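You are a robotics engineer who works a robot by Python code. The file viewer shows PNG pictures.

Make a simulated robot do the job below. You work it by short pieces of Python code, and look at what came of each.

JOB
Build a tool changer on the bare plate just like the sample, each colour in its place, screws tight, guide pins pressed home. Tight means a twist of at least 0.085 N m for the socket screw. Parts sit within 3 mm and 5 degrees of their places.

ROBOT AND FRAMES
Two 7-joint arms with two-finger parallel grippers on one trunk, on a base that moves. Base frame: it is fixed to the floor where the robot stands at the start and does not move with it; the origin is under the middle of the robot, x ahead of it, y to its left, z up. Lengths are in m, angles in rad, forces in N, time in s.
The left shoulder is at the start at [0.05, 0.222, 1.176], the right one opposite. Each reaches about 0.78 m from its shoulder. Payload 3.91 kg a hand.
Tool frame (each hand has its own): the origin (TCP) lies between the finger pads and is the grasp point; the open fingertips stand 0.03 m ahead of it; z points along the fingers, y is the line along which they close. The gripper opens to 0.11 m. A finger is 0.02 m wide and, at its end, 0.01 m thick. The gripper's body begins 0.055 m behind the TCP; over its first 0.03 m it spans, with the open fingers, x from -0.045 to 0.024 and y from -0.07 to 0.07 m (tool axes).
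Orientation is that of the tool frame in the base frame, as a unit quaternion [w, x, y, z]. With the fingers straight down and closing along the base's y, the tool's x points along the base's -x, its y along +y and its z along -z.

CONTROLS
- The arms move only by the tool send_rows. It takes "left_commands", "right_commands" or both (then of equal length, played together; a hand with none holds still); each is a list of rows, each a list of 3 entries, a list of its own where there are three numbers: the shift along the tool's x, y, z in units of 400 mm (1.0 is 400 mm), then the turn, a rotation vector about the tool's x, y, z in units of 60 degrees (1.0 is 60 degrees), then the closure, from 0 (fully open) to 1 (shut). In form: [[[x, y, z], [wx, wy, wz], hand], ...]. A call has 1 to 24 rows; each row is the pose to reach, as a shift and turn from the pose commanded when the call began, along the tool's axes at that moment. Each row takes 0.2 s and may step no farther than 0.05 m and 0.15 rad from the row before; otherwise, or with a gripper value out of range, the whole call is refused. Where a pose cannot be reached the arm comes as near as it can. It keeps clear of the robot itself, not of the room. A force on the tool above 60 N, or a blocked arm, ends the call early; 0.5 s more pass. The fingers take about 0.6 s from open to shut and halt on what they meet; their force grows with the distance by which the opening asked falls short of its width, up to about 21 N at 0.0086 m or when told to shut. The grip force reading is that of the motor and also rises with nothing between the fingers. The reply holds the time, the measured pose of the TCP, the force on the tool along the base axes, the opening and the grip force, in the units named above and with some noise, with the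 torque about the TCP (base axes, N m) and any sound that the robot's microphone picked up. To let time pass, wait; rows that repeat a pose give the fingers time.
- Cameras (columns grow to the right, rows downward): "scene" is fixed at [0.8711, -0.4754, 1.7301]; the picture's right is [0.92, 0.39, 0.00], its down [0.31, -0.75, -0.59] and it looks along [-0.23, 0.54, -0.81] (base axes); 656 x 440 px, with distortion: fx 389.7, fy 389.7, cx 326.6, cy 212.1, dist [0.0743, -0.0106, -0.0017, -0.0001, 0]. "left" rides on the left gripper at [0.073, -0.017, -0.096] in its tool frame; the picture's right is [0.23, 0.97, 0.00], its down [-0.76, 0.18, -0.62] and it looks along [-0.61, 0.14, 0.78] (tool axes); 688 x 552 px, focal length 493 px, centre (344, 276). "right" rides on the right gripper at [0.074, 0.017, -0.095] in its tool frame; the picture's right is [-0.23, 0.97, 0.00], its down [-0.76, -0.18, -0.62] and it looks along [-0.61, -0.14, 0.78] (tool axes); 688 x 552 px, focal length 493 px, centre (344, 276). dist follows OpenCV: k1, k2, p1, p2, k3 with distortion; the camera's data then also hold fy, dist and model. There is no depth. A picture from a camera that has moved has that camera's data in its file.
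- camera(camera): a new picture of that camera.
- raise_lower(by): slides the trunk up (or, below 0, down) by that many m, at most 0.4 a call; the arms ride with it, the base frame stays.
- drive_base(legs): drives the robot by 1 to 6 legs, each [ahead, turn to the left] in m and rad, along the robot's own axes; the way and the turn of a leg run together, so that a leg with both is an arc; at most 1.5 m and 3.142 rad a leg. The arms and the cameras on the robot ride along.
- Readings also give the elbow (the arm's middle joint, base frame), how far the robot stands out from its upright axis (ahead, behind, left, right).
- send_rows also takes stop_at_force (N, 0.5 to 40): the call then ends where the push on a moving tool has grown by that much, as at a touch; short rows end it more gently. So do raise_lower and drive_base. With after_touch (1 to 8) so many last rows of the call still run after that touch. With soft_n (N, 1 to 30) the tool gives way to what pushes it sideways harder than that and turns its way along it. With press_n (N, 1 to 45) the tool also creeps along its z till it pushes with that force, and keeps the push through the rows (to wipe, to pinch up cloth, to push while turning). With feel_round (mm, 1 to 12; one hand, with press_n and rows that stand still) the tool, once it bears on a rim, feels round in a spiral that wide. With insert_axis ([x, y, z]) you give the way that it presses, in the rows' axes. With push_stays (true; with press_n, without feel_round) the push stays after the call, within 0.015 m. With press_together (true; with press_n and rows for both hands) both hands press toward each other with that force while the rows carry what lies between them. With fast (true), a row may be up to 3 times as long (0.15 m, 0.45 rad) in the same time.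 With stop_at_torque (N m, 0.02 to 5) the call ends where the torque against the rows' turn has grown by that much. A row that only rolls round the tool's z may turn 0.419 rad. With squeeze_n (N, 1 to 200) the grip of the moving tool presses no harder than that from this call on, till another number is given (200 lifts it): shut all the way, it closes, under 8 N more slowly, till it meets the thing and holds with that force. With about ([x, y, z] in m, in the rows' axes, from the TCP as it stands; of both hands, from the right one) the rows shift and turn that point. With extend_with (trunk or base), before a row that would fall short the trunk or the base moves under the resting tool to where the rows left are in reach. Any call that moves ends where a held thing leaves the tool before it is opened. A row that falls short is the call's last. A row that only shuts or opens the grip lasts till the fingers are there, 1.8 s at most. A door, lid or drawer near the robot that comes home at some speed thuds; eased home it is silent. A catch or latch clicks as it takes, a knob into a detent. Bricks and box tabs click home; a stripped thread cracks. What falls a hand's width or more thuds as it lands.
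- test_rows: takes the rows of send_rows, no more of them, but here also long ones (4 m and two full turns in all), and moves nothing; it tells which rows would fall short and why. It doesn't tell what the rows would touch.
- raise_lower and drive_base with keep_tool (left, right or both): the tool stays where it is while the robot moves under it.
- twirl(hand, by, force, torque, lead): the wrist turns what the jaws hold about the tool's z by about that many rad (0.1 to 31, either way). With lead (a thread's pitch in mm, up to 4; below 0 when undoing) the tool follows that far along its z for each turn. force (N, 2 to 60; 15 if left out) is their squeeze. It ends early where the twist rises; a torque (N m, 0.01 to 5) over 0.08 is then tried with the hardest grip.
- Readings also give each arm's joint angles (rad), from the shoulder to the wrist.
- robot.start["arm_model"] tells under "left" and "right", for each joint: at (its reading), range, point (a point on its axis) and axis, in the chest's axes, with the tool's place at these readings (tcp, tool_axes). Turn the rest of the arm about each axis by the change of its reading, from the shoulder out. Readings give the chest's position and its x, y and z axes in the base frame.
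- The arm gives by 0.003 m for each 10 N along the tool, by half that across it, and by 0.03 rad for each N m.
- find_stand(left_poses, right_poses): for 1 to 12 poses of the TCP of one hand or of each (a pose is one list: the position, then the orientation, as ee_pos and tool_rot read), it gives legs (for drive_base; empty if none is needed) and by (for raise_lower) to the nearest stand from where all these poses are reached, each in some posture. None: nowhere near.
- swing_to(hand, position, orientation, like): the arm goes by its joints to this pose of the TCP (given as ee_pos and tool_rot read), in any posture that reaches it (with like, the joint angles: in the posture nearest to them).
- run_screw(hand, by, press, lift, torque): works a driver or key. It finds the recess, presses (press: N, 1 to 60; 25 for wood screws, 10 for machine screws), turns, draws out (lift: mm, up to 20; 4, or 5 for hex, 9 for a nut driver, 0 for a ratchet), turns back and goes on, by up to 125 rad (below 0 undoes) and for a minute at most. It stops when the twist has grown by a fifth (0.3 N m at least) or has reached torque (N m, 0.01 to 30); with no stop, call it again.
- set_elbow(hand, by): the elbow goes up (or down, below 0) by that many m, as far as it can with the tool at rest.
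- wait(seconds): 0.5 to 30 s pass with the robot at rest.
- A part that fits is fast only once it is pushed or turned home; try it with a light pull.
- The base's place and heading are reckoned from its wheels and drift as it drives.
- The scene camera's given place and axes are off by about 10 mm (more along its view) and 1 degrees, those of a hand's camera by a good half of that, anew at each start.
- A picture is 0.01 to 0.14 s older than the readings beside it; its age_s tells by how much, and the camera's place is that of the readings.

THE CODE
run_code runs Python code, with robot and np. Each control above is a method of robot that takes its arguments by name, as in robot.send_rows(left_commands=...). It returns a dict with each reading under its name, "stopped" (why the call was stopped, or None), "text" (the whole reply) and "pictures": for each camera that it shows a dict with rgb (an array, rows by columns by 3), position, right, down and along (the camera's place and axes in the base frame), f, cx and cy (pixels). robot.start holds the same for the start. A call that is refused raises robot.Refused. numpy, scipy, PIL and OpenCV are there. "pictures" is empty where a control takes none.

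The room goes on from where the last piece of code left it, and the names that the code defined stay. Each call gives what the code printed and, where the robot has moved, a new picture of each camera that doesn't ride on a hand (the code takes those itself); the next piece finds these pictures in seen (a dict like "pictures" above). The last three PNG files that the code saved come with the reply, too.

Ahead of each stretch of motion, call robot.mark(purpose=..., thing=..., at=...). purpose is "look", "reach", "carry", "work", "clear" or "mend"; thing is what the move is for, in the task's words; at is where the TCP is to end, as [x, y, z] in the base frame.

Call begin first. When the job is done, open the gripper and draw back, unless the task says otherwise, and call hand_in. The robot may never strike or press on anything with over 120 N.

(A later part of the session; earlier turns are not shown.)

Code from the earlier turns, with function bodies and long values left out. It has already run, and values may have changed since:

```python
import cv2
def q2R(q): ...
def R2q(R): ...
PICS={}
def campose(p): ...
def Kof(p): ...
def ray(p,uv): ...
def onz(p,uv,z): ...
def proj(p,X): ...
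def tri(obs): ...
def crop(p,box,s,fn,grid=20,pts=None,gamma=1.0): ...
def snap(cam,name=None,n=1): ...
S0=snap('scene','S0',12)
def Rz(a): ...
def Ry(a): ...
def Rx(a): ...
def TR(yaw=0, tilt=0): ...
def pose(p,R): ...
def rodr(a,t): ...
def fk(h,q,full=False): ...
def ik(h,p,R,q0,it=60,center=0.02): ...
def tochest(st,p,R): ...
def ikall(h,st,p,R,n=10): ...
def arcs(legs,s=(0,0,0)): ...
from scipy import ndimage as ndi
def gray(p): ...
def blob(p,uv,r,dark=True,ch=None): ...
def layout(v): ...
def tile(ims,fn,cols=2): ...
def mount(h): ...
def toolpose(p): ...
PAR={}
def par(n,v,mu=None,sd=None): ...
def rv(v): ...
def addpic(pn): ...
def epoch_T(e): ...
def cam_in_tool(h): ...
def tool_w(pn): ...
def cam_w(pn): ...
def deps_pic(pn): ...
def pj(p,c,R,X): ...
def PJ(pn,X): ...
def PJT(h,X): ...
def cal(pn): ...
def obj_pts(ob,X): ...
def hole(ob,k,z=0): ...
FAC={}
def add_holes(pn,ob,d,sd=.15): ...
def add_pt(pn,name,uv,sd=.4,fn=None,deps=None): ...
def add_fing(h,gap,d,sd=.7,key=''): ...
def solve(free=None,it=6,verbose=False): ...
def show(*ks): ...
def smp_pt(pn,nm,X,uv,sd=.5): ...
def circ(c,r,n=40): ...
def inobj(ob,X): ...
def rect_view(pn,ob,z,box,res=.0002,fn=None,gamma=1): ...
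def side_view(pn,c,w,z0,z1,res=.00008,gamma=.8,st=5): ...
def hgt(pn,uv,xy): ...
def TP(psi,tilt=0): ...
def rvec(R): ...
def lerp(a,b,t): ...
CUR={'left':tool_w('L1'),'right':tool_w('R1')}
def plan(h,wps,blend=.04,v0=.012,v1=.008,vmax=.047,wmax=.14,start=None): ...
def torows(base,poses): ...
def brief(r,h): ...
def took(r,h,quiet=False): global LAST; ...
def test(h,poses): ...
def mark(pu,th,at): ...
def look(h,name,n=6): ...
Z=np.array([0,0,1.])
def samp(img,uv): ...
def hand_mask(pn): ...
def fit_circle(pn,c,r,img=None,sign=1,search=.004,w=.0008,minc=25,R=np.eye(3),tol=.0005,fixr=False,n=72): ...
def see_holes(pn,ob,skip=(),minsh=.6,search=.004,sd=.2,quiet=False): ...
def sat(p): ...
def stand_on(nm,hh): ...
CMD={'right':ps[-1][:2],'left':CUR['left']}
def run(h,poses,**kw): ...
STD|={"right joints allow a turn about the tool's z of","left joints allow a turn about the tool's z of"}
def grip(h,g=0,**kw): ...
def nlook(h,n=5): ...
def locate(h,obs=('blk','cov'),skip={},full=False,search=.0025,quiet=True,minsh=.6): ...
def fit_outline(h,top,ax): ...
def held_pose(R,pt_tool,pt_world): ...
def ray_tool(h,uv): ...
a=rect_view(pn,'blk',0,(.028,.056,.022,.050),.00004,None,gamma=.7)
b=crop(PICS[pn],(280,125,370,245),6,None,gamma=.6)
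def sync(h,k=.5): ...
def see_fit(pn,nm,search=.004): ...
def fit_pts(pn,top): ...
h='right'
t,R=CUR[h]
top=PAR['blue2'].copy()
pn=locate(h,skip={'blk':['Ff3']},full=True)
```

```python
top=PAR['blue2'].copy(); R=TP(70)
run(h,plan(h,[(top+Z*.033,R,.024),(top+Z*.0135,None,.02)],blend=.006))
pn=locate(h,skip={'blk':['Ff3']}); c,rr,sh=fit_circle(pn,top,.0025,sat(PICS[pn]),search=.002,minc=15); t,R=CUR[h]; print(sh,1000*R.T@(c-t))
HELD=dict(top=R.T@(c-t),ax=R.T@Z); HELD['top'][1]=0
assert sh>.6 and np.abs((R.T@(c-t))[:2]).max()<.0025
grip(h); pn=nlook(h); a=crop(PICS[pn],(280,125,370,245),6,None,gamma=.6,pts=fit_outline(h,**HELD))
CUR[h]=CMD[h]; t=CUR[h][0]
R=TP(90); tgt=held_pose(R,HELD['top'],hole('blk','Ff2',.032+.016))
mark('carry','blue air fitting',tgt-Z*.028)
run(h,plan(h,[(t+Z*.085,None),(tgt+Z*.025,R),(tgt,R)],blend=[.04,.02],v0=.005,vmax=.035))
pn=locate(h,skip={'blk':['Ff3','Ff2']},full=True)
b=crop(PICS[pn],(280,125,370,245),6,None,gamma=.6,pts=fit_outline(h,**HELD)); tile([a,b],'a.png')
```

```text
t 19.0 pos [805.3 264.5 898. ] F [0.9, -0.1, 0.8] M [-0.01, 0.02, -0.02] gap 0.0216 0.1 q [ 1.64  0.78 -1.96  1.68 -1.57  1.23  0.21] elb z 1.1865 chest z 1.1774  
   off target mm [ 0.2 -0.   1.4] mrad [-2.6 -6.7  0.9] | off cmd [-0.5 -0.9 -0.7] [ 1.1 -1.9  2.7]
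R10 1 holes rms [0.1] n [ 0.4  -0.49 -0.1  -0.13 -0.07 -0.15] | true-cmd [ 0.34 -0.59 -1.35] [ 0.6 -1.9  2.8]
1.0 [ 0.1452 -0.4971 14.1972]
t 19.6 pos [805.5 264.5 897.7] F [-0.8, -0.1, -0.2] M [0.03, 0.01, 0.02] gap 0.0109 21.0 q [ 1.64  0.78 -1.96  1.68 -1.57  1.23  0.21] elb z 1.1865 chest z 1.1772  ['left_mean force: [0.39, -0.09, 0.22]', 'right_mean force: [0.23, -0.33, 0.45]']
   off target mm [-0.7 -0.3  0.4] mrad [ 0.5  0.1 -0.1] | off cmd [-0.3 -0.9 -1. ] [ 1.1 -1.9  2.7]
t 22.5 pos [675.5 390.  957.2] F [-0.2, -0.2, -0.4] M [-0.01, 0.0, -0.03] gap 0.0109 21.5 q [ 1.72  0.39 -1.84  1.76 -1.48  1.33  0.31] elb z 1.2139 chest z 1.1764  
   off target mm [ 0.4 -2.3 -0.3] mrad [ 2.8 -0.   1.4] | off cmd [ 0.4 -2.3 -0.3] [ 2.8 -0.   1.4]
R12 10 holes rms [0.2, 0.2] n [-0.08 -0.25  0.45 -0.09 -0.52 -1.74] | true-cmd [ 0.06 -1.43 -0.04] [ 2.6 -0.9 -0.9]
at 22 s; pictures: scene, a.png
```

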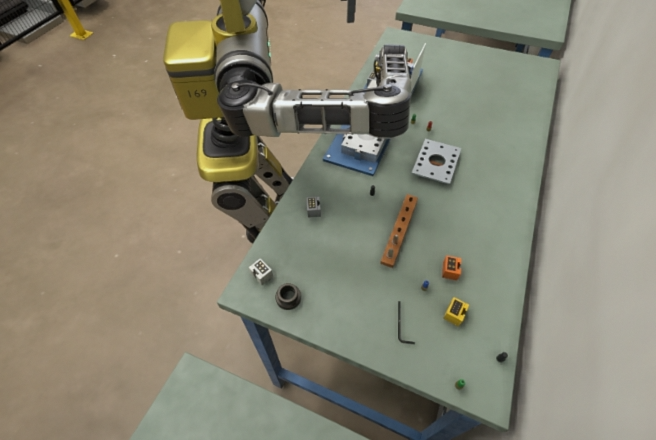

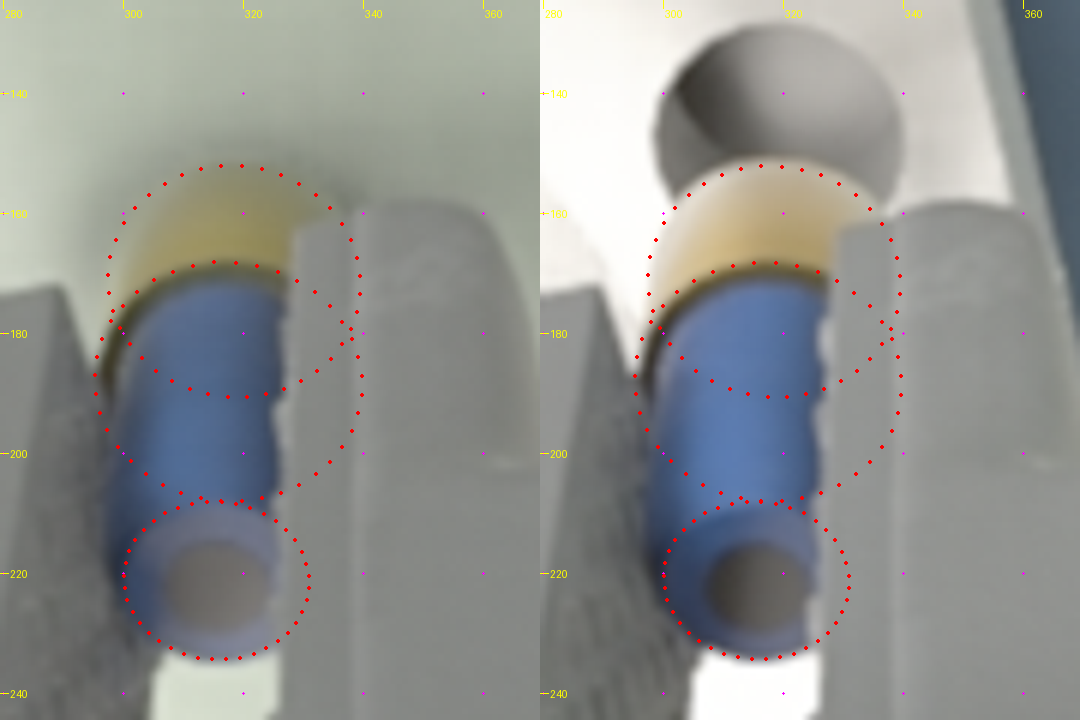

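```python
HF=.0337
for nm in('blue1','blue2','green1','red','black1'): stand_on(nm,HF)
FAC['zblk']=(lambda:np.array([(PAR['blk'][2]-PAR['zt'][0]-.045)/.002]),['blk','zt'])
def fit_outline(h,top,ax):
    e1=np.cross([0,1,0],ax); e1/=np.linalg.norm(e1); B=np.array([e1,np.cross(ax,e1),ax])
    return PJT(h,np.vstack([top+circ((0,0,-d),r)@B for d,r in((0,.0045),(.02,.0072),(HF,.0072))]))
def fit_pts(pn,top): return PJ(pn,np.r_[circ(top,.0045),circ(top-Z*.02,.0072),circ(top-Z*HF,.0072)])
FILLED=['Ff3']
def foot_err(k):
    t,R=CUR[h]; e=t+R@(HELD['top']-HF*HELD['ax'])-hole('blk',k); print('foot-hole',(1000*e).round(2),'lean',(1000*(R@HELD['ax'])[:2]).round(1)); return e
def insert_fit(k,box=(280,125,370,245)):
    e=foot_err(k); t,R=CUR[h]
    run(h,plan(h,[(t-e+Z*.0025,R)],v0=.008,v1=.004))
    pn=locate(h,skip={'blk':FILLED+[k]}); e=foot_err(k); t,R=CUR[h]
    a=crop(PICS[pn],box,6,None,gamma=.6,pts=fit_outline(h,**HELD))
    c=t-e; r=run(h,[(c+Z*z,R,0) for z in(.0015,-.002,-.007,-.012,-.014)],stop_at_force=4)
    pn=locate(h,skip={'blk':FILLED+[k]}); e=foot_err(k)
    b=crop(PICS[pn],box,6,None,gamma=.6,pts=fit_outline(h,**HELD)); tile([a,b],'a.png')
    return e[2]<-.011
HELD['top'][1]=.0002
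ok=insert_fit('Ff2'); print(ok)
```

```text
foot-hole [ 0.11 -1.41 14.19] lean [ 6.6 -3.2]
t 23.4 pos [675.1 392.4 945.7] F [-0.5, 0.0, 0.4] M [-0.02, 0.01, -0.01] gap 0.0109 21.2 q [ 1.7   0.38 -1.86  1.75 -1.5   1.31  0.32] elb z 1.2067 chest z 1.1764  
   off target mm [ 0.1  0.1 -0.1] mrad [ 1.6 -0.5  2.3] | off cmd [ 0.2 -1.3 -0.1] [ 4.2 -1.4  1.4]
R13 9 holes rms [0.3, 0.2] n [ 0.37  0.26  0.16  0.3   0.69 -1.17] | true-cmd [ 0.03 -1.06 -0.05] [ 3.9 -0.5 -1.3]
foot-hole [-0.06  0.39  2.49] lean [ 6.9 -4.5]
t 25.3 pos [675.7 392.4 929.9] F [0.2, -0.3, 0.1] M [-0.01, -0.03, 0.02] gap 0.0109 20.8 q [ 1.67  0.37 -1.87  1.74 -1.52  1.29  0.32] elb z 1.1976 chest z 1.1764 stopped in row 5 (right hand): the force on the tool changed by as much as was asked; the commanded pose now lies on the row's line, as far along as the tool got ["stopped in row 5 (right hand): the force on the tool changed by as much as was asked; the commanded pose now lies on the row's line, as far along as the tool got"]
   off target mm [0.7 0.2 0.6] mrad [-1.   0.5  2.7] | off cmd [ 0.7 -0.8  0.5] [ 2.8 -0.   1.4]
R14 7 holes rms [0.2, 0.2] n [-0.36 -0.11 -0.07 -0.03 -0.59 -0.99] | true-cmd [ 0.45 -0.47  0.22] [ 3.5 -0.4 -0.9]
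foot-hole [  0.4    0.51 -13.72] lean [ 7.1 -4.1]
True
at 25 s; pictures: scene, a.png
```

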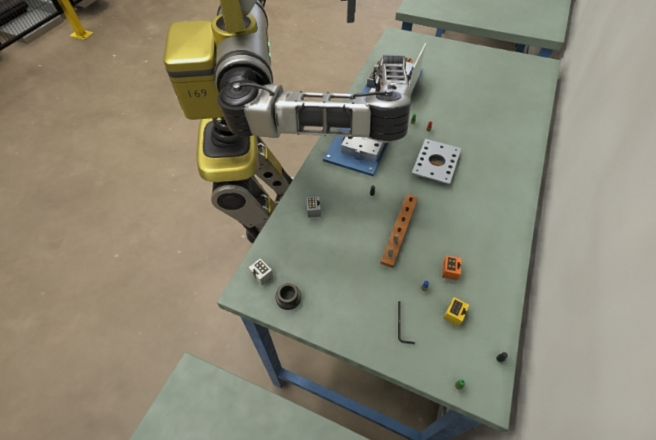

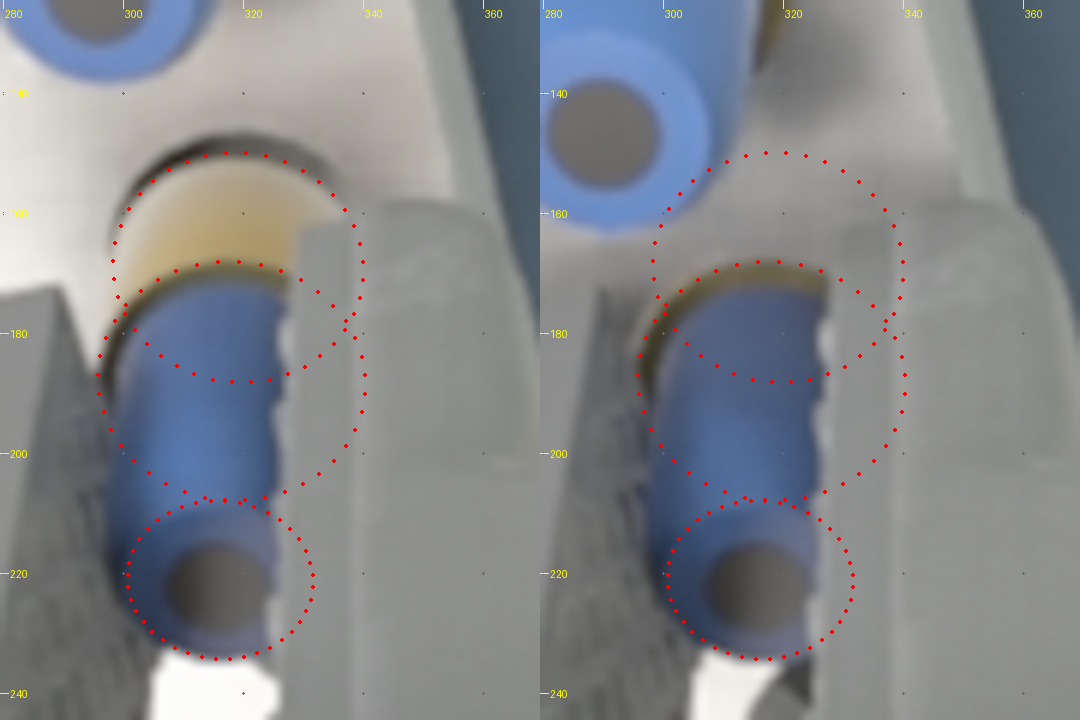

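```python
FILLED.append('Ff2')
def top_in_tool(tilt):
    a=np.radians(tilt); x0=-.008*np.sin(a); d=.0168-(x0+.01)*np.sin(a); return np.array([x0+d*np.sin(a),0,.03-d*np.cos(a)])
def release(thing,g=.02):
    sync(h,.7); mark('clear',thing,CUR[h][0]+Z*.04); grip(h,g); CUR[h]=CMD[h]
solve(); show('zt','blk','he_right')
release('blue air fitting')
t,R0_=CUR[h]; R=TP(62,20); top=PAR['red'].copy(); g=held_pose(R,top_in_tool(20),top)
ps=plan(h,[(t+Z*.055,R0_,.022),(g+Z*.085,R,.03),(g+Z*.033,None,.03)],blend=.03)
r=test(h,ps)
if 'every row' in r['text']:
    mark('reach','red air fitting',g); run(h,ps)
    pn=locate(h,skip={'blk':FILLED},full=True); see_fit(pn,'red'); see_fit(pn,'green1')
    crop(PICS[pn],(0,0,688,400),1.5,'a.png',0,pts=np.r_[fit_pts(pn,PAR['red']),fit_pts(pn,PAR['green1'])])
```

```text
zt [849.37] +- [0.7]
blk [633.08 380.27 895.41   6.67] +- [0.14 0.2  0.62 1.13]
he_right [ -0.02   7.55 -13.79  -6.98   3.87  -2.37] +- [0.24 0.15 0.62 0.64 0.68 1.12]
t 25.9 pos [675.8 392.3 929.9] F [0.9, -0.2, 0.1] M [0.01, 0.01, 0.02] gap 0.0197 0.0 q [ 1.67  0.37 -1.87  1.74 -1.52  1.29  0.32] elb z 1.1976 chest z 1.1764  ['left_mean force: [-0.59, 0.34, 0.24]', 'right_mean force: [-0.16, -0.05, -0.18]']
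   off target mm [ 0.5 -0.6  0.4] mrad [0.4 0.3 2.1] | off cmd [ 0.5 -0.6  0.4] [0.4 0.3 2.1]
10 rows: every row is in reach
t 28.1 pos [788.8 510.3 931.4] F [-0.6, 0.5, 0.4] M [-0.01, 0.01, -0.04] gap 0.0296 0.1 q [ 1.56  0.19 -1.8   1.18 -1.66  1.04  0.51] elb z 1.1685 chest z 1.1764  
   off target mm [-2.6 -0.8  0.5] mrad [-1.8  0.8  1.5] | off cmd [-2.6 -0.8  0.5] [-1.8  0.8  1.5]
R15 2 holes rms [0.4] n [ 0.36  0.34 -0.06  0.18 -0.24  0.08] | true-cmd [-1.81  0.13  0.24] [-1.   0.2  0.7]
red seen [-0.3154 -0.101   0.    ] 2.48 1.0
green1 seen [-4. -4.  0.] 2.5 0
at 28 s; pictures: scene, a.png
```

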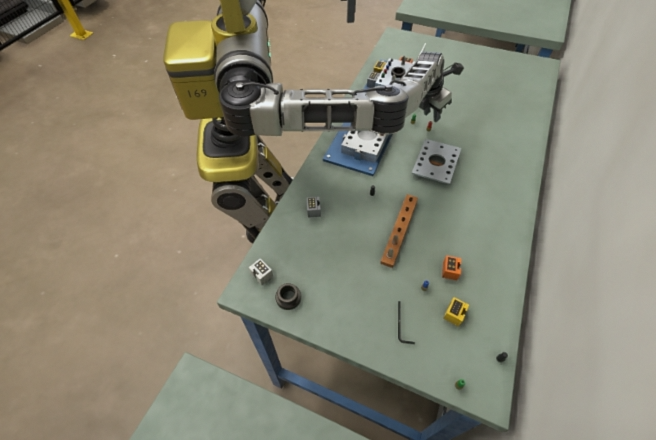

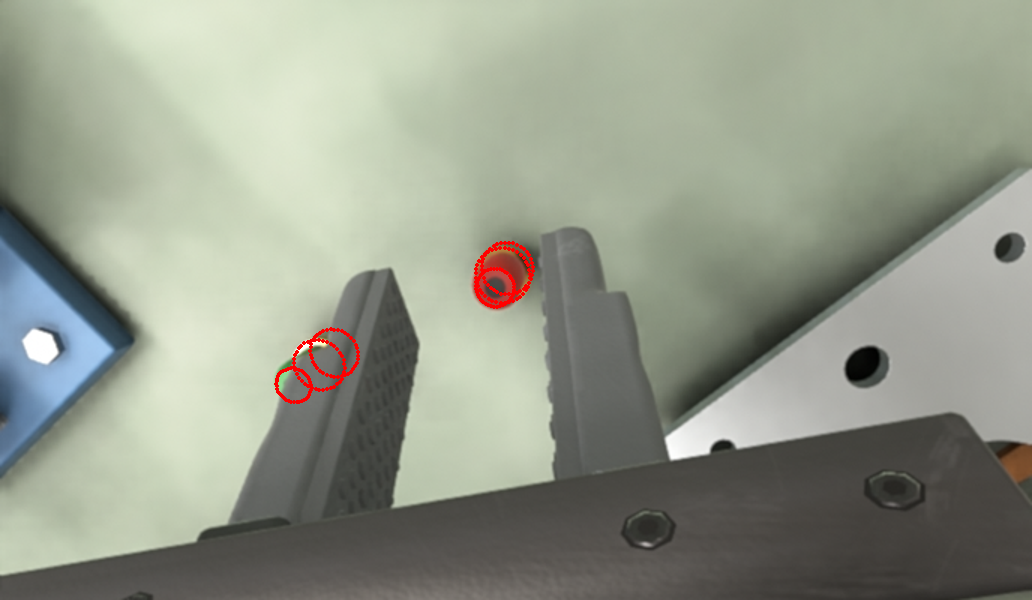

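```python
BOX=(275,115,375,245)
def pick_fit(nm,psi,tilt,measure=None):
    global HELD,IM0
    top=PAR[nm].copy(); R=TP(psi,tilt); g=held_pose(R,top_in_tool(tilt),top); sync(h,.5)
    run(h,plan(h,[(g+Z*.02,R,.024),(g,None,.02)],blend=.006))
    pn=locate(h,skip={'blk':FILLED})
    c,rr,sh=fit_circle(pn,top,.0025,sat(PICS[pn]),search=.002,minc=15) if measure is None else measure(pn,top)
    t,R=CUR[h]; x=R.T@(c-t); print('in tool',sh,1000*x,'wanted',1000*top_in_tool(tilt))
    HELD=dict(top=x.copy(),ax=R.T@Z); IM0=crop(PICS[pn],BOX,5,'b.png',gamma=.6,pts=fit_outline(h,**HELD)); HELD['top'][1]=0
    assert sh>.5 and np.abs((x-top_in_tool(tilt))[:2]).max()<.0025
    grip(h); pn=nlook(h); IM0=crop(PICS[pn],BOX,5,None,gamma=.6,pts=fit_outline(h,**HELD)); CUR[h]=CMD[h]
def upright(R,ax):
    v=R@ax; w=np.cross(v,Z); return rv(w*np.arctan2(np.linalg.norm(w),v@Z)/max(np.linalg.norm(w),1e-9))@R
def carry_fit(thing,k,psi,tilt,up=.095,back=0):
    t,R1=CUR[h]; R=upright(TP(psi,tilt),HELD['ax']); tgt=held_pose(R,HELD['top'],hole('blk',k,HF+.014))
    b=-R1[:,2]*[1,1,0]*back
    ps=plan(h,[(t+Z*up+b,None),(tgt+Z*.03,R),(tgt,R)],blend=[.04,.02],v0=.005,vmax=.04)
    assert 'every row' in test(h,ps)['text']
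    mark('carry',thing,tgt-Z*.028); run(h,ps)
    pn=locate(h,skip={'blk':FILLED+[k]})
    tile([IM0,crop(PICS[pn],BOX,5,None,gamma=.6,pts=fit_outline(h,**HELD))],'a.png'); foot_err(k); return pn
pick_fit('red',62,20); pn=carry_fit('red air fitting','Fn1',90,20)
```

```text
t 29.0 pos [791.6 510.4 897.2] F [-0.4, 0.4, 0.9] M [-0.01, 0.04, -0.01] gap 0.0218 0.1 q [ 1.52  0.17 -1.85  1.14 -1.67  0.97  0.5 ] elb z 1.1536 chest z 1.1765  
   off target mm [ 0.6 -0.5 -0.4] mrad [-0.8 -0.9  1.3] | off cmd [ 0.6 -0.5 -0.4] [-0.8 -0.9  1.3]
R16 0 holes rms [] n [0. 0. 0. 0. 0. 0.] | true-cmd [-0.16  0.12 -0.3 ] [-0.5 -1.   1.6]
in tool 1.0 [ 2.5464  0.0043 16.374 ] wanted [ 2.1601  0.     16.5477]
t 29.6 pos [791.6 510.4 897.4] F [0.2, 1.2, 1.2] M [0.01, -0.01, 0.0] gap 0.0107 20.8 q [ 1.52  0.17 -1.85  1.14 -1.67  0.97  0.5 ] elb z 1.1536 chest z 1.1765  ['left_mean force: [0.36, 0.19, -0.13]', 'right_mean force: [0.1, -0.4, 0.03]']
   off target mm [ 0.7 -0.7  0.1] mrad [-0.3  0.1 -0.3] | off cmd [ 0.6 -0.5 -0.2] [-0.8 -0.9  1.3]
14 rows: every row is in reach
t 32.9 pos [590.3 357.  957. ] F [0.5, 0.2, -0.1] M [0.0, 0.0, 0.0] gap 0.0107 20.9 q [ 1.71  0.57 -1.87  2.29 -1.87  1.05  0.76] elb z 1.2084 chest z 1.176  
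   off target mm [-0.8 -2.9 -0.3] mrad [3.5 5.7 6.6] | off cmd [-0.8 -2.9 -0.3] [3.5 5.7 6.6]
R18 7 holes rms [0.3] n [ 0.35  0.15 -0.46 -0.01 -0.03 -1.14] | true-cmd [-0.63 -1.9  -0.32] [2.1 6.  4.7]
foot-hole [-0.96 -1.8  13.7 ] lean [ 6.  -2.1]
at 33 s; pictures: scene, b.png, a.png
```

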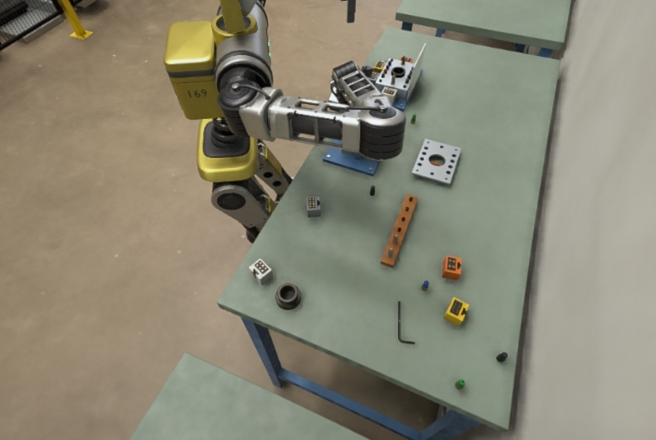

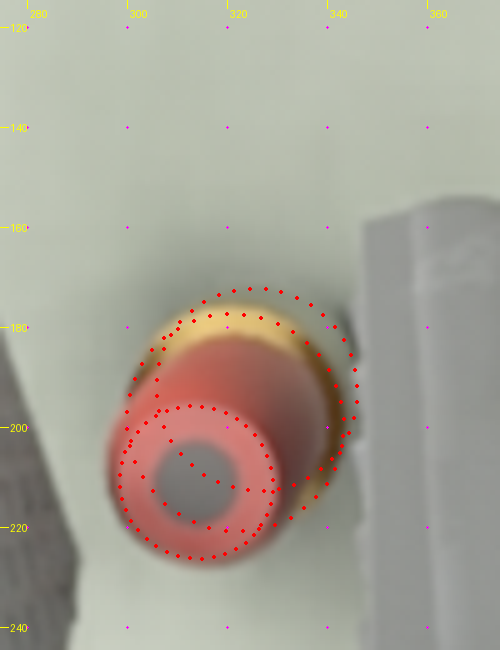

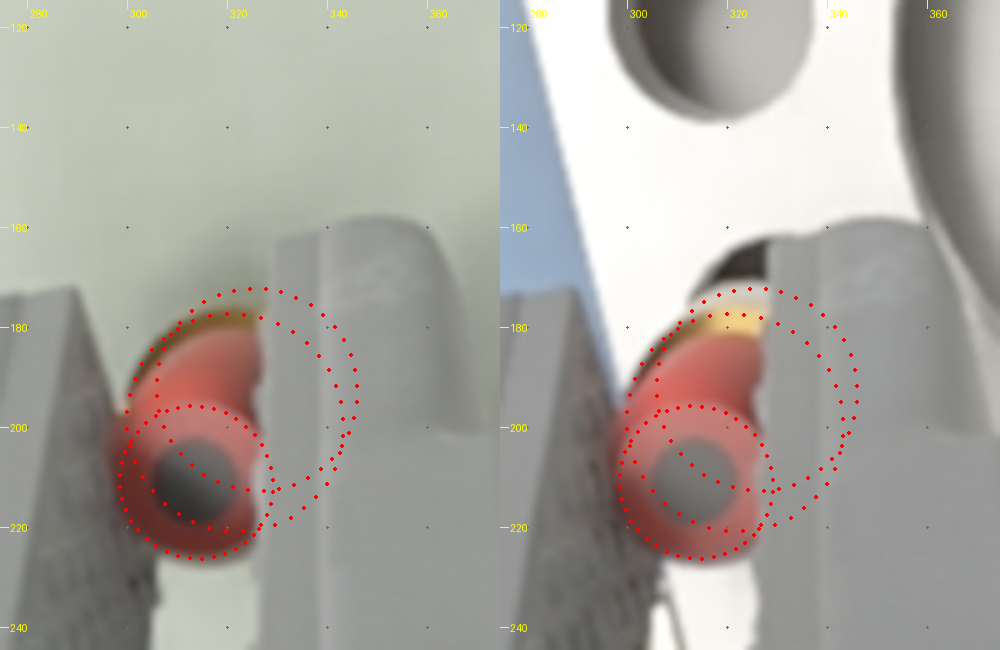

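```python
def insert_fit(k,box=BOX):
    R=upright(CUR[h][1],HELD['ax'])
    run(h,plan(h,[(held_pose(R,HELD['top'],hole('blk',k,HF+.0025)),R)],v0=.008,v1=.004))
    pn=locate(h,skip={'blk':FILLED+[k]}); e=foot_err(k); t,R=CUR[h]
    a=crop(PICS[pn],box,5,None,gamma=.6,pts=fit_outline(h,**HELD))
    c=t-e-[.0002,.0002,0]; r=run(h,[(c+Z*z,R,0) for z in(.0015,-.002,-.007,-.012,-.0138)],stop_at_force=4)
    pn=locate(h,skip={'blk':FILLED+[k]}); e=foot_err(k)
    b=crop(PICS[pn],box,5,None,gamma=.6,pts=fit_outline(h,**HELD)); tile([a,b],'a.png')
    if e[2]<-.011: FILLED.append(k)
    return e[2]<-.011
def brief(r,h):
    extra=[l for l in r['text'].split('\n') if l.split(':')[0] not in STD and l!=r['stopped'] and not('mean force' in l and h not in l)]
    print('t',r['time'],'pos',np.array(r[h+'_ee_pos'])*1000,'F',r[h+'_ft_force'],'M',r[h+'_wrist_torque'],'gap',r[h+'_finger_gap'],r[h+'_gripper_force'],'q',np.round(r[h+'_joint angles'],2),(r['stopped'] or '')[:110],extra or '')
print(insert_fit('Fn1'))
```

```text
t 33.7 pos [591.5 360.5 945.7] F [0.1, -0.1, -0.2] M [0.0, -0.06, -0.01] gap 0.0107 21.4 q [ 1.69  0.55 -1.89  2.27 -1.92  1.05  0.77]  
   off target mm [ 0.4  0.6 -0.1] mrad [-2.3 -8.5  0.8] | off cmd [-0.3 -1.3 -0.4] [-0.2 -2.4  5.5]
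R19 6 holes rms [0.4] n [ 0.2   0.49 -0.14  0.25 -0.2  -1.17] | true-cmd [-0.13 -1.05 -0.32] [-1.1 -1.4  5.2]
foot-hole [0.93 0.67 2.48] lean [-7.4  3.1]
t 35.1 pos [590.6 360.4 930.3] F [0.7, -0.3, 2.2] M [-0.01, -0.01, -0.01] gap 0.0107 20.9 q [ 1.65  0.55 -1.92  2.26 -1.98  1.04  0.79]  
   off target mm [0.  0.5 0.8] mrad [2.5 0.1 1.9] | off cmd [-0.1 -0.5  0.4] [ 1.5 -1.3  7.1]
R20 5 holes rms [0.3] n [-0.17 -1.44 -0.4  -0.41  0.1  -1.8 ] | true-cmd [ 0.17 -1.31 -0.19] [-0.1 -1.4  4.2]
foot-hole [  0.08  -0.39 -13.67] lean [-7.4  2.2]
True
at 35 s; pictures: scene, a.png
```

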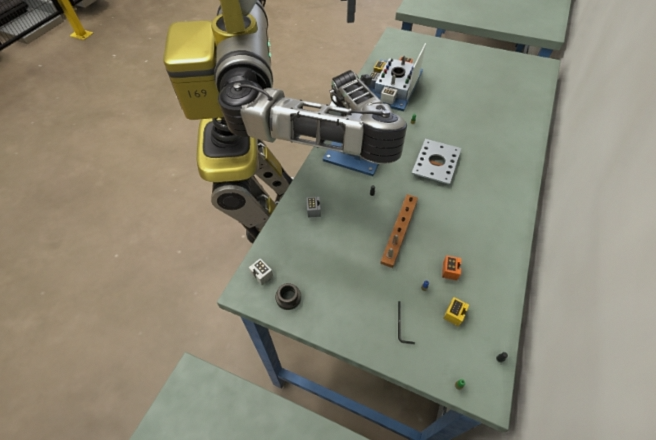

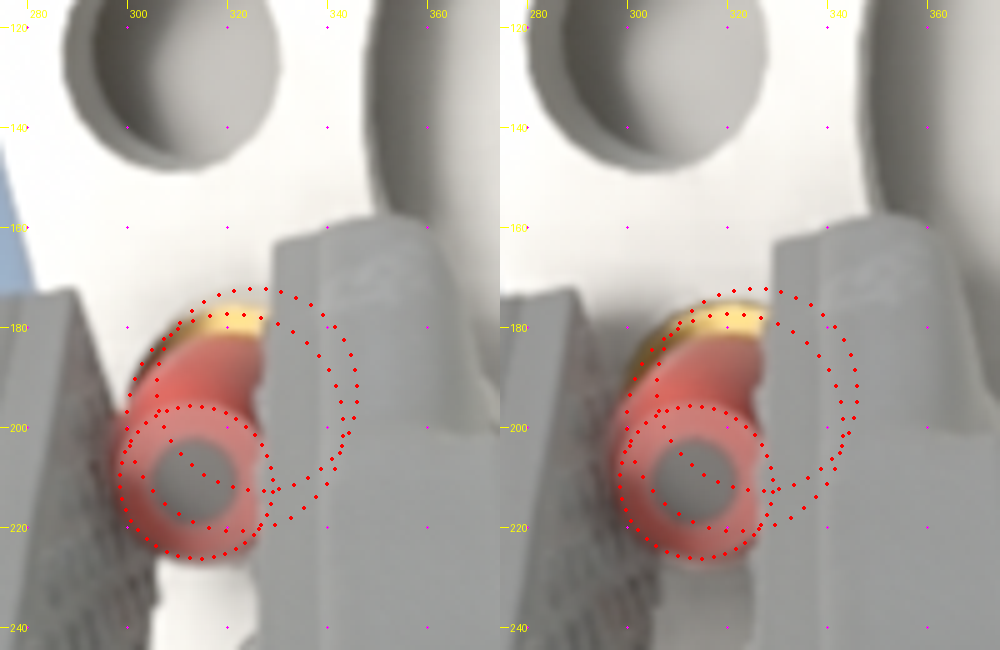

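```python
def reach_fit(nm,thing,psi,tilt,hov=.033,mid=[],gap=.03,up=.055):
    t,R0_=CUR[h]; R=TP(psi,tilt); g=held_pose(R,top_in_tool(tilt),PAR[nm])
    ps=plan(h,[(t+Z*up,R0_,.022)]+mid+[(g+Z*max(.085,hov+.02),R,gap),(g+Z*hov,None,gap)],blend=.03)
    assert 'every row' in test(h,ps)['text']
    mark('reach',thing,g); run(h,ps)
    return locate(h,skip={'blk':FILLED})
release('red air fitting')
pn=reach_fit('green1','green air fitting',72,20); assert see_fit(pn,'green1')>.6
pick_fit('green1',72,20); pn=carry_fit('green air fitting','Fn0',90,20)
```

```text
t 35.7 pos [590.7 360.3 930.2] F [0.3, -0.3, 0.0] M [-0.03, 0.01, 0.04] gap 0.0195 0.0 q [ 1.65  0.55 -1.92  2.26 -1.98  1.04  0.79]  ['right_mean force: [0.12, -0.11, 0.25]']
   off target mm [-0.1  0.3  0.5] mrad [ 1.5 -0.3  4.2] | off cmd [-0.1  0.3  0.5] [ 1.5 -0.3  4.2]
10 rows: every row is in reach
t 38.1 pos [736.8 523.7 928.8] F [0.6, -0.3, 0.2] M [0.01, 0.0, 0.01] gap 0.0279 0.1 q [ 1.57  0.16 -1.82  1.29 -1.66  1.02  0.46]  
   off target mm [ 0.1 -0.7 -1.7] mrad [-4.3 -2.3  3.8] | off cmd [ 0.1 -0.7 -1.7] [-4.3 -2.3  3.8]
R21 0 holes rms [] n [0. 0. 0. 0. 0. 0.] | true-cmd [-0.13  0.27 -1.73] [-4.3 -2.6  3.6]
green1 seen [-0.3195  0.1071  0.    ] 2.57 1.0
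t 39.1 pos [738.1 523.4 898. ] F [-0.1, 0.4, 1.2] M [-0.01, -0.01, 0.01] gap 0.0198 0.1 q [ 1.51  0.15 -1.84  1.26 -1.7   0.97  0.48]  
   off target mm [ 1.7 -1.1  0.4] mrad [ 2.4  1.5 -7. ] | off cmd [ 1.7 -1.1  0.4] [ 2.4  1.5 -7. ]
R22 0 holes rms [] n [0. 0. 0. 0. 0. 0.] | true-cmd [ 0.9  -0.25  0.72] [ 3.9  1.7 -6.3]
in tool 1.0 [ 1.6597 -0.5441 17.1556] wanted [ 2.1601  0.     16.5477]
t 39.7 pos [738.  523.4 898. ] F [-0.9, 0.2, -0.3] M [0.01, 0.0, 0.0] gap 0.0107 21.2 q [ 1.51  0.15 -1.84  1.26 -1.7   0.97  0.48]  ['right_mean force: [0.17, 0.2, -0.25]']
   off target mm [ 0.7 -0.9 -0.3] mrad [-1.5 -0.2 -0.7] | off cmd [ 1.6 -1.1  0.4] [ 2.4  1.5 -7. ]
13 rows: every row is in reach
t 42.7 pos [590.9 335.6 958.6] F [0.8, 0.4, 0.3] M [0.0, 0.03, 0.01] gap 0.0107 20.6 q [ 1.71  0.65 -1.88  2.37 -1.9   1.06  0.77]  
   off target mm [-0.4 -0.8  0.3] mrad [ 3.2  3.2 -1.8] | off cmd [-0.4 -0.8  0.3] [ 3.2  3.2 -1.8]
R24 6 holes rms [0.3] n [-0.57 -0.18  0.64  0.04 -0.04  0.03] | true-cmd [-1.57 -0.77  0.69] [ 2.7  3.  -1.6]
foot-hole [-1.7  -0.64 14.71] lean [ 3.  -2.7]
at 43 s; pictures: scene, b.png, a.png
```

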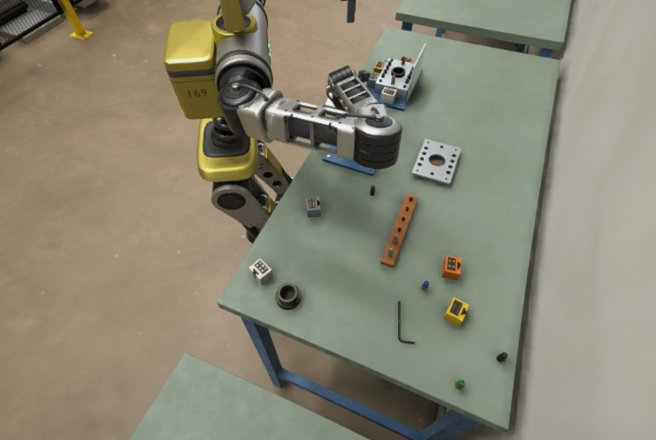

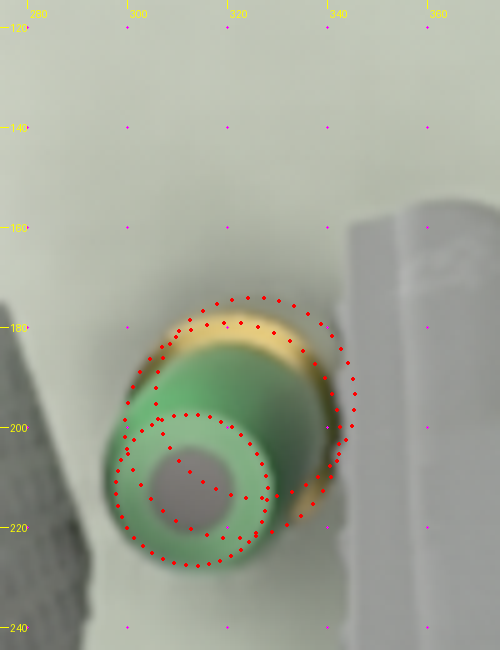

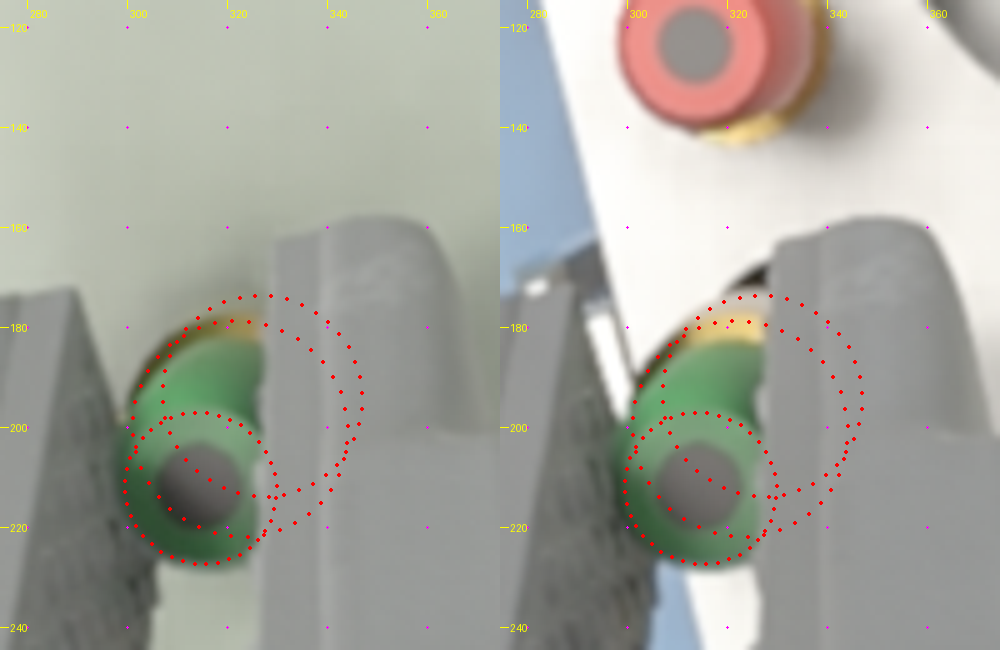

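```python
def sil_shift(pn,pieces,img=None,sign=1,search=10,minc=15,mask=True):
    """image shift that lays the outline of a union of convex pieces (pixel point sets) on the edges"""
    p=PICS[pn]; g=gray(p) if img is None else img; m=hand_mask(pn); hs=[cv2.convexHull(np.float32(q))[:,0] for q in pieces]; U=[];N=[]
    for i,H in enumerate(hs):
        c=H.mean(0); Hc=np.vstack([H,H[:1]]); s=np.r_[0,np.cumsum(np.linalg.norm(np.diff(Hc,axis=0),axis=1))]
        f=lambda x:np.array([np.interp(x%s[-1],s,Hc[:,0]),np.interp(x%s[-1],s,Hc[:,1])])
        for x in np.arange(0,s[-1],1.):
            u=f(x); d=f(x+.7)-f(x-.7); n=np.array([d[1],-d[0]]); n/=np.linalg.norm(n); n*=np.sign(n@(u-c))
            if all(cv2.pointPolygonTest(G,(float(u[0]),float(u[1])),True)<-1.5 for j,G in enumerate(hs) if j!=i): U.append(u);N.append(n)
    U=np.array(U);N=np.array(N); O=np.array([[x,y] for x in range(-search,search+1) for y in range(-search,search+1)],float)
    a=U+O[:,None]+1.5*N;b=U+O[:,None]-1.5*N
    d=O[np.argmax((np.clip(sign*(samp(g,a)-samp(g,b)),-3*minc,3*minc)*samp(m,a)*samp(m,b)).sum(1))].copy()
    for it in range(2):
        s=np.linspace(-3,3,61); uv=(U+d)[:,None]+N[:,None]*s[None,:,None]; dv=sign*ndi.gaussian_filter1d(samp(g,uv),6,axis=1,order=1,mode='nearest'); k=dv.argmax(1)
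        ok=(samp(m,uv).min(1)>.9)&(k>5)&(k<55)&(dv.max(1)*30>minc); A=np.c_[N,np.ones(len(N))]; y=s[k]; wt=ok*1.
        for j in range(10):
            x=np.linalg.lstsq(np.vstack([A*wt[:,None],[0,0,1]]),np.r_[y*wt,0],rcond=None)[0]; res=y-A@x; wt=ok/(1+(res/.6)**2)
        d+=x[:2]
    return d,x[2],(ok&(abs(res)<.7)).mean()
def fit_rev(pn,top,segs,**kw):
    """upright body of revolution; segs: pieces, each a list of (depth under top, radius)"""
    top=np.array(top,float)
    for it in range(2):
        d,e,sh=sil_shift(pn,[PJ(pn,np.vstack([circ(top-Z*z,r) for z,r in s])) for s in segs],**kw); kw['search']=1
        zm=np.mean([z for s in segs for z,r in s]); m=top-Z*zm; top=onz(cal(pn),PJ(pn,m)[0]+d,m[2])+Z*zm
    return top,e,sh
PLUG=[[(0,.0045),(.003,.0056),(.02,.0058)],[(.02,.0073),(HF,.0073)]]
meas_black=lambda pn,top:fit_rev(pn,top,PLUG)
assert insert_fit('Fn0')
release('green air fitting')
pn=reach_fit('black1','black plug',90,0)
c,e,sh=meas_black(pn,PAR['black1']); print(1000*(c-PAR['black1']),e,sh)
crop(PICS[pn],(0,0,688,400),1.5,'b.png',0,pts=fit_pts(pn,c))
```

```text
t 43.6 pos [591.8 336.  947.1] F [0.2, -1.2, 0.1] M [-0.01, 0.0, -0.03] gap 0.0107 20.7 q [ 1.68  0.65 -1.9   2.35 -1.94  1.05  0.77]  
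   off target mm [ 0.5 -0.4  0.3] mrad [ 4.6  1.8 -0.4] | off cmd [-1.1 -1.2  1. ] [ 7.2  4.8 -2. ]
R25 6 holes rms [0.2] n [-0.66 -0.4   0.18 -0.09  0.13 -0.29] | true-cmd [-1.1  -0.75  0.94] [ 6.8  4.8 -1.4]
foot-hole [0.41 0.19 2.78] lean [ 1.8 -4.1]
t 45.1 pos [591.2 336.3 929.6] F [-0.2, -0.3, 0.3] M [0.01, 0.04, 0.03] gap 0.0107 21.6 q [ 1.64  0.64 -1.92  2.34 -2.    1.04  0.78]  
   off target mm [ 0.   0.3 -0.9] mrad [-3.7 -1.4 -0.8] | off cmd [-1.2 -0.4  0. ] [ 3.1  3.4 -2.3]
R26 6 holes rms [0.3] n [ 0.34  0.21  0.59  0.28 -0.28 -0.24] | true-cmd [-0.38 -0.6   0.61] [ 1.   3.4 -1.4]
foot-hole [  0.67  -0.45 -14.17] lean [0.4 1.7]
t 45.7 pos [591.4 336.3 929.6] F [0.2, 0.2, 0.3] M [0.0, -0.01, -0.01] gap 0.0197 0.0 q [ 1.64  0.64 -1.92  2.33 -2.    1.04  0.78]  ['right_mean force: [-0.33, 0.07, 0.09]']
   off target mm [-0.7  0.  -0.4] mrad [ 2.4  1.  -1.3] | off cmd [-0.7  0.  -0.4] [ 2.4  1.  -1.3]
9 rows: every row is in reach
t 47.8 pos [715.4 198.7 929.4] F [1.2, -0.6, -0.7] M [0.0, -0.01, -0.01] gap 0.0306 0.0 q [ 1.77  1.05 -2.02  2.18 -1.65  1.29  0.09]  
   off target mm [-0.9 -1.1  0.5] mrad [ 1.4  1.4 -2.8] | off cmd [-0.9 -1.1  0.5] [ 1.4  1.4 -2.8]
R27 0 holes rms [] n [0. 0. 0. 0. 0. 0.] | true-cmd [-0.97 -0.24  0.29] [ 0.9  0.5 -2.3]
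[-0.6071  0.0006  0.    ] 0.08724043432539581 0.8875739644970414
at 48 s; pictures: scene, a.png, b.png
```

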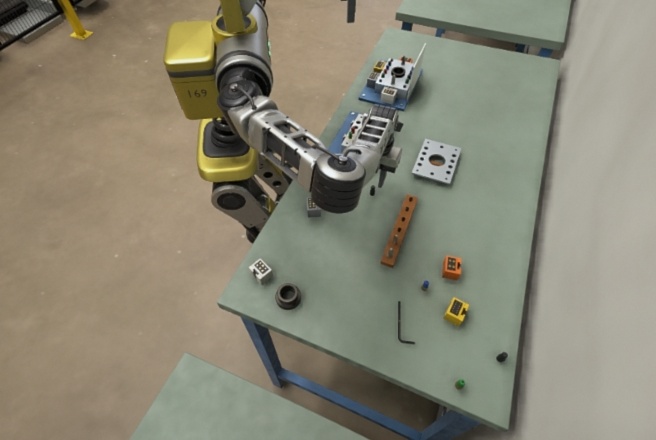

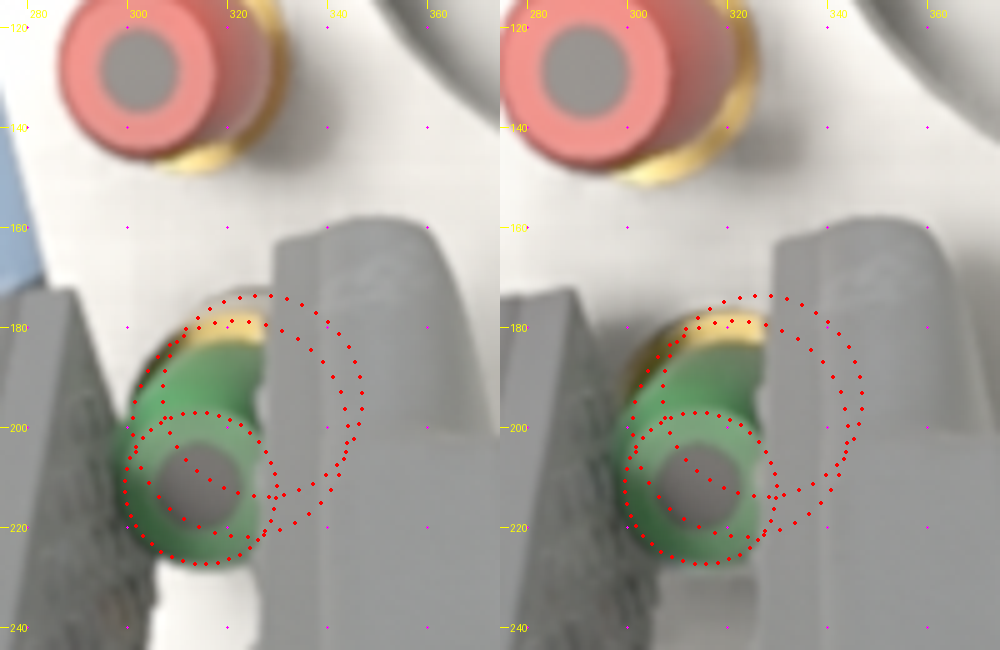

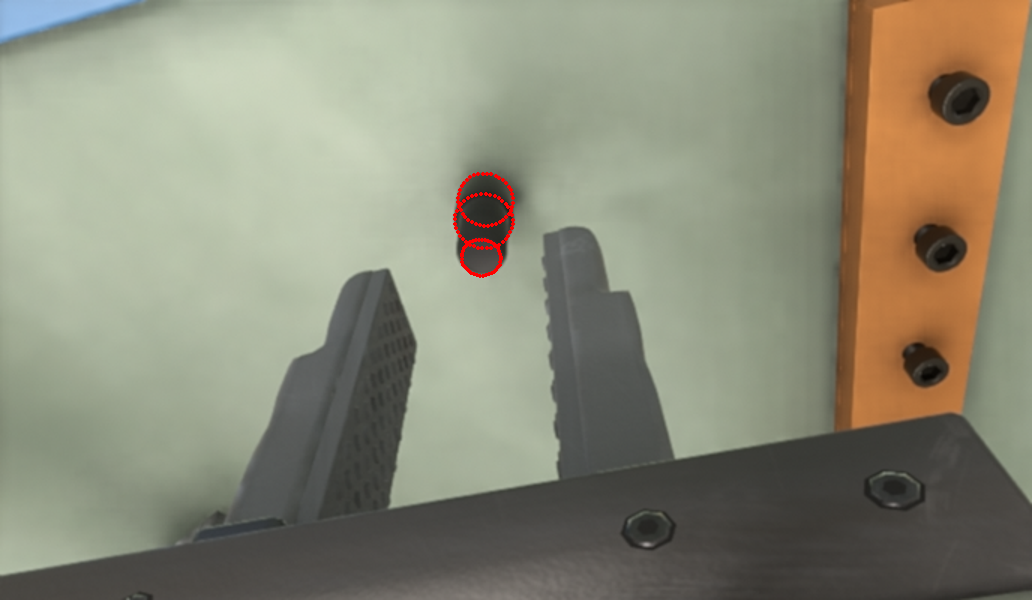

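```python
add_pt(pn,'black1',PJ(pn,c)[0],.3); solve(['black1'],it=3)
pick_fit('black1',90,0,meas_black); pn=carry_fit('black plug','Fn3',90,0,up=.10)
```

```text
t 48.7 pos [715.3 200.7 896.2] F [-0.3, -0.3, 0.7] M [0.0, 0.01, -0.02] gap 0.022 0.0 q [ 1.7   1.02 -2.08  2.15 -1.73  1.21  0.11]  
   off target mm [-0.4  0.8  0.1] mrad [ 0.   0.  -2.8] | off cmd [-0.4  0.8  0.1] [-0.  -0.  -2.8]
R28 0 holes rms [] n [0. 0. 0. 0. 0. 0.] | true-cmd [-0.53  0.77 -0.87] [-0.1 -0.7 -1.2]
in tool 0.589622641509434 [-0.7705  0.9466 12.3356] wanted [ 0.   0.  13.2]
t 49.3 pos [715.3 200.7 896.3] F [0.3, -0.7, 0.0] M [-0.01, -0.03, -0.01] gap 0.0109 21.0 q [ 1.7   1.02 -2.08  2.15 -1.73  1.21  0.11]  ['right_mean force: [0.06, -0.03, -0.32]']
   off target mm [0.1 0.  1.1] mrad [ 0.1  0.7 -1.7] | off cmd [-0.4  0.8  0.2] [-0.  -0.  -2.8]
14 rows: every row is in reach
t 52.4 pos [590.1 416.  954.4] F [0.2, -0.4, 0.7] M [0.01, -0.02, -0.04] gap 0.0109 21.1 q [ 1.76  0.18 -1.86  1.83 -1.45  1.28  0.57]  
   off target mm [-0.7 -0.7 -0.7] mrad [ 0.1  0.7 -2.8] | off cmd [-0.7 -0.7 -0.7] [ 0.1  0.7 -2.8]
R30 6 holes rms [0.4] n [ 0.71  0.36  1.13 -0.44 -0.85 -0.42] | true-cmd [ 0.18  0.35 -0.14] [ 0.  -1.  -2.6]
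foot-hole [ 0.22  0.35 13.86] lean [-1. -0.]
at 52 s; pictures: scene, b.png, a.png
```

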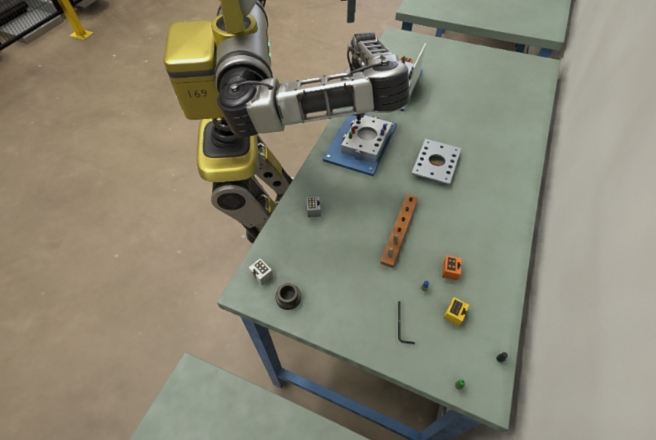

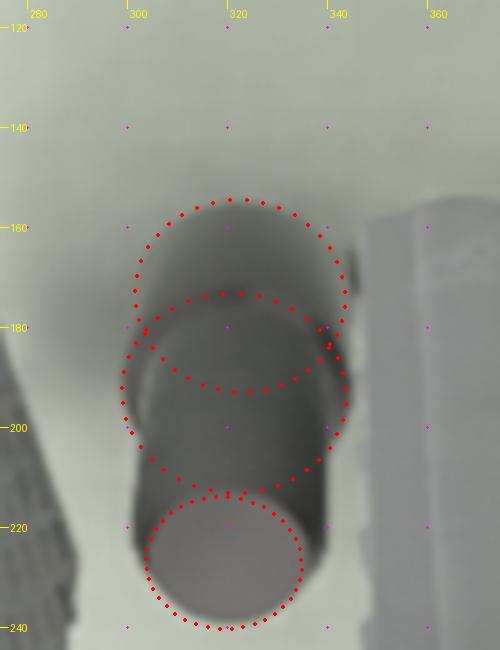

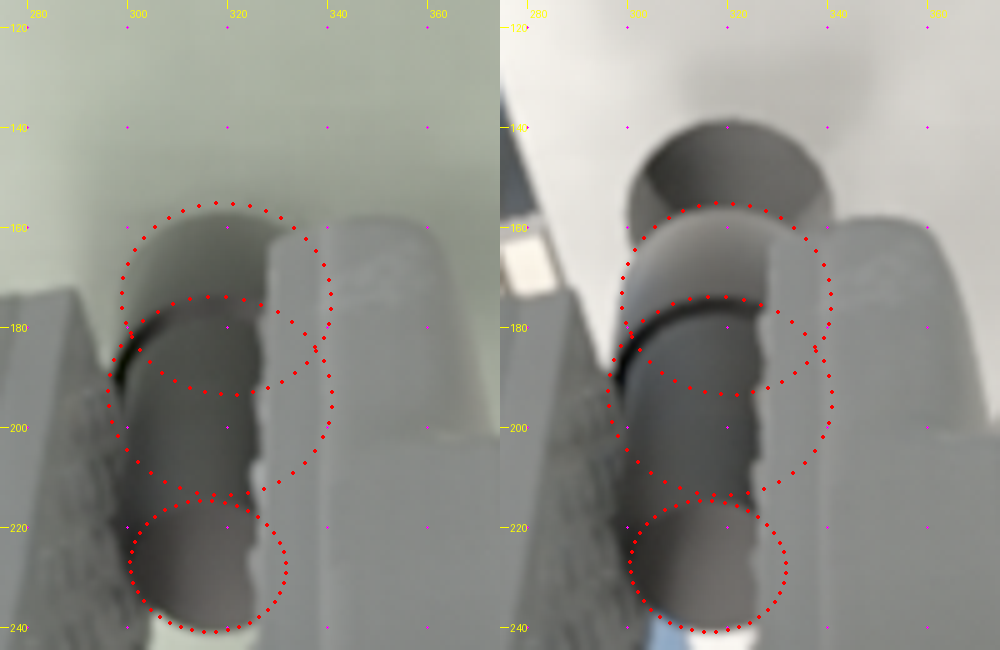

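```python
assert insert_fit('Fn3')
release('black plug')
solve()
for nm,uv in(('blue3',(425.9,282.2)),('green2',(461.6,381.8)),('black2',(504.3,354.6))):
    add_pt('S0',nm,uv,.7); stand_on(nm,HF); solve([nm]); show(nm)
pn=reach_fit('blue3','blue air fitting',35,0,hov=.055,up=.07)
see_fit(pn,'blue3',.006)
crop(PICS[pn],(0,0,688,400),2,'b.png',0,pts=fit_pts(pn,PAR['blue3']))
tile([crop(S0,(485,340,515,370),16,None,10,pts=fit_pts('S0',PAR['black2'])),crop(S0,(445,370,475,400),16,None,10,pts=fit_pts('S0',PAR['green2']))],'a.png')
```

```text
t 53.3 pos [590.2 417.1 944.4] F [0.0, -0.4, 0.4] M [-0.01, 0.0, -0.01] gap 0.0109 20.9 q [ 1.74  0.18 -1.88  1.82 -1.48  1.26  0.57]  
   off target mm [-0.6  0.4  0.8] mrad [ 0.1  0.7 -0.3] | off cmd [-0.4  0.8  0.6] [ 0.1 -0.3 -2.8]
R31 5 holes rms [0.4] n [ 0.5   0.11 -0.27 -0.28 -0.03  0.69] | true-cmd [0.46 0.5  0.12] [-0.4 -0.6 -2.2]
foot-hole [0.26 0.13 2.76] lean [0.3 0.5]
t 55.1 pos [590.3 416.3 928.8] F [1.0, 0.5, 0.8] M [0.01, -0.01, 0.0] gap 0.0109 20.9 q [ 1.71  0.17 -1.91  1.82 -1.51  1.24  0.58] stopped in row 5 (right hand): the force on the tool changed by as much as was asked; the commanded pose now l 
   off target mm [-0.3 -0.2  1.5] mrad [ 0.5  0.4 -0.6] | off cmd [0.2 0.3 1.6] [ 0.1 -0.3 -2.8]
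R32 4 holes rms [0.3] n [-0.18  0.13 -0.62 -0.12  0.09  0.13] | true-cmd [0.53 0.74 0.68] [-0.3 -0.4 -2.1]
foot-hole [ -0.15   0.05 -13.24] lean [0.5 0.3]
t 55.6 pos [590.2 416.2 928.7] F [0.1, 0.1, -0.2] M [-0.02, -0.01, 0.0] gap 0.0198 0.2 q [ 1.71  0.17 -1.91  1.82 -1.51  1.24  0.58]  ['right_mean force: [-0.12, 0.44, -0.08]']
   off target mm [-0.3 -0.3  1. ] mrad [ 0.3  0.  -1.3] | off cmd [-0.3 -0.3  1. ] [ 0.3  0.  -1.3]
blue3 [926.57 -26.24 883.34] +- [1.55 1.85 0.2 ]
green2 [1044.62 -208.35  883.34] +- [1.27 1.4  0.2 ]
black2 [1113.21 -120.88  883.34] +- [1.3  1.54 0.2 ]
17 rows: every row is in reach
t 59.5 pos [927.  -27.6 950.4] F [-0.3, 0.8, 0.4] M [0.0, 0.0, 0.01] gap 0.0299 0.1 q [ 1.84  1.35 -2.03  1.35 -1.47  1.39 -0.1 ]  
   off target mm [ 0.4 -1.4 -1.1] mrad [3.2 3.1 2.9] | off cmd [ 0.4 -1.4 -1.1] [3.2 3.1 2.9]
R33 0 holes rms [] n [0. 0. 0. 0. 0. 0.] | true-cmd [-0.01 -1.07 -2.05] [2.3 2.4 3.1]
blue3 seen [0.7215 0.5907 0.    ] 2.47 1.0
at 59 s; pictures: scene, b.png, a.png
```

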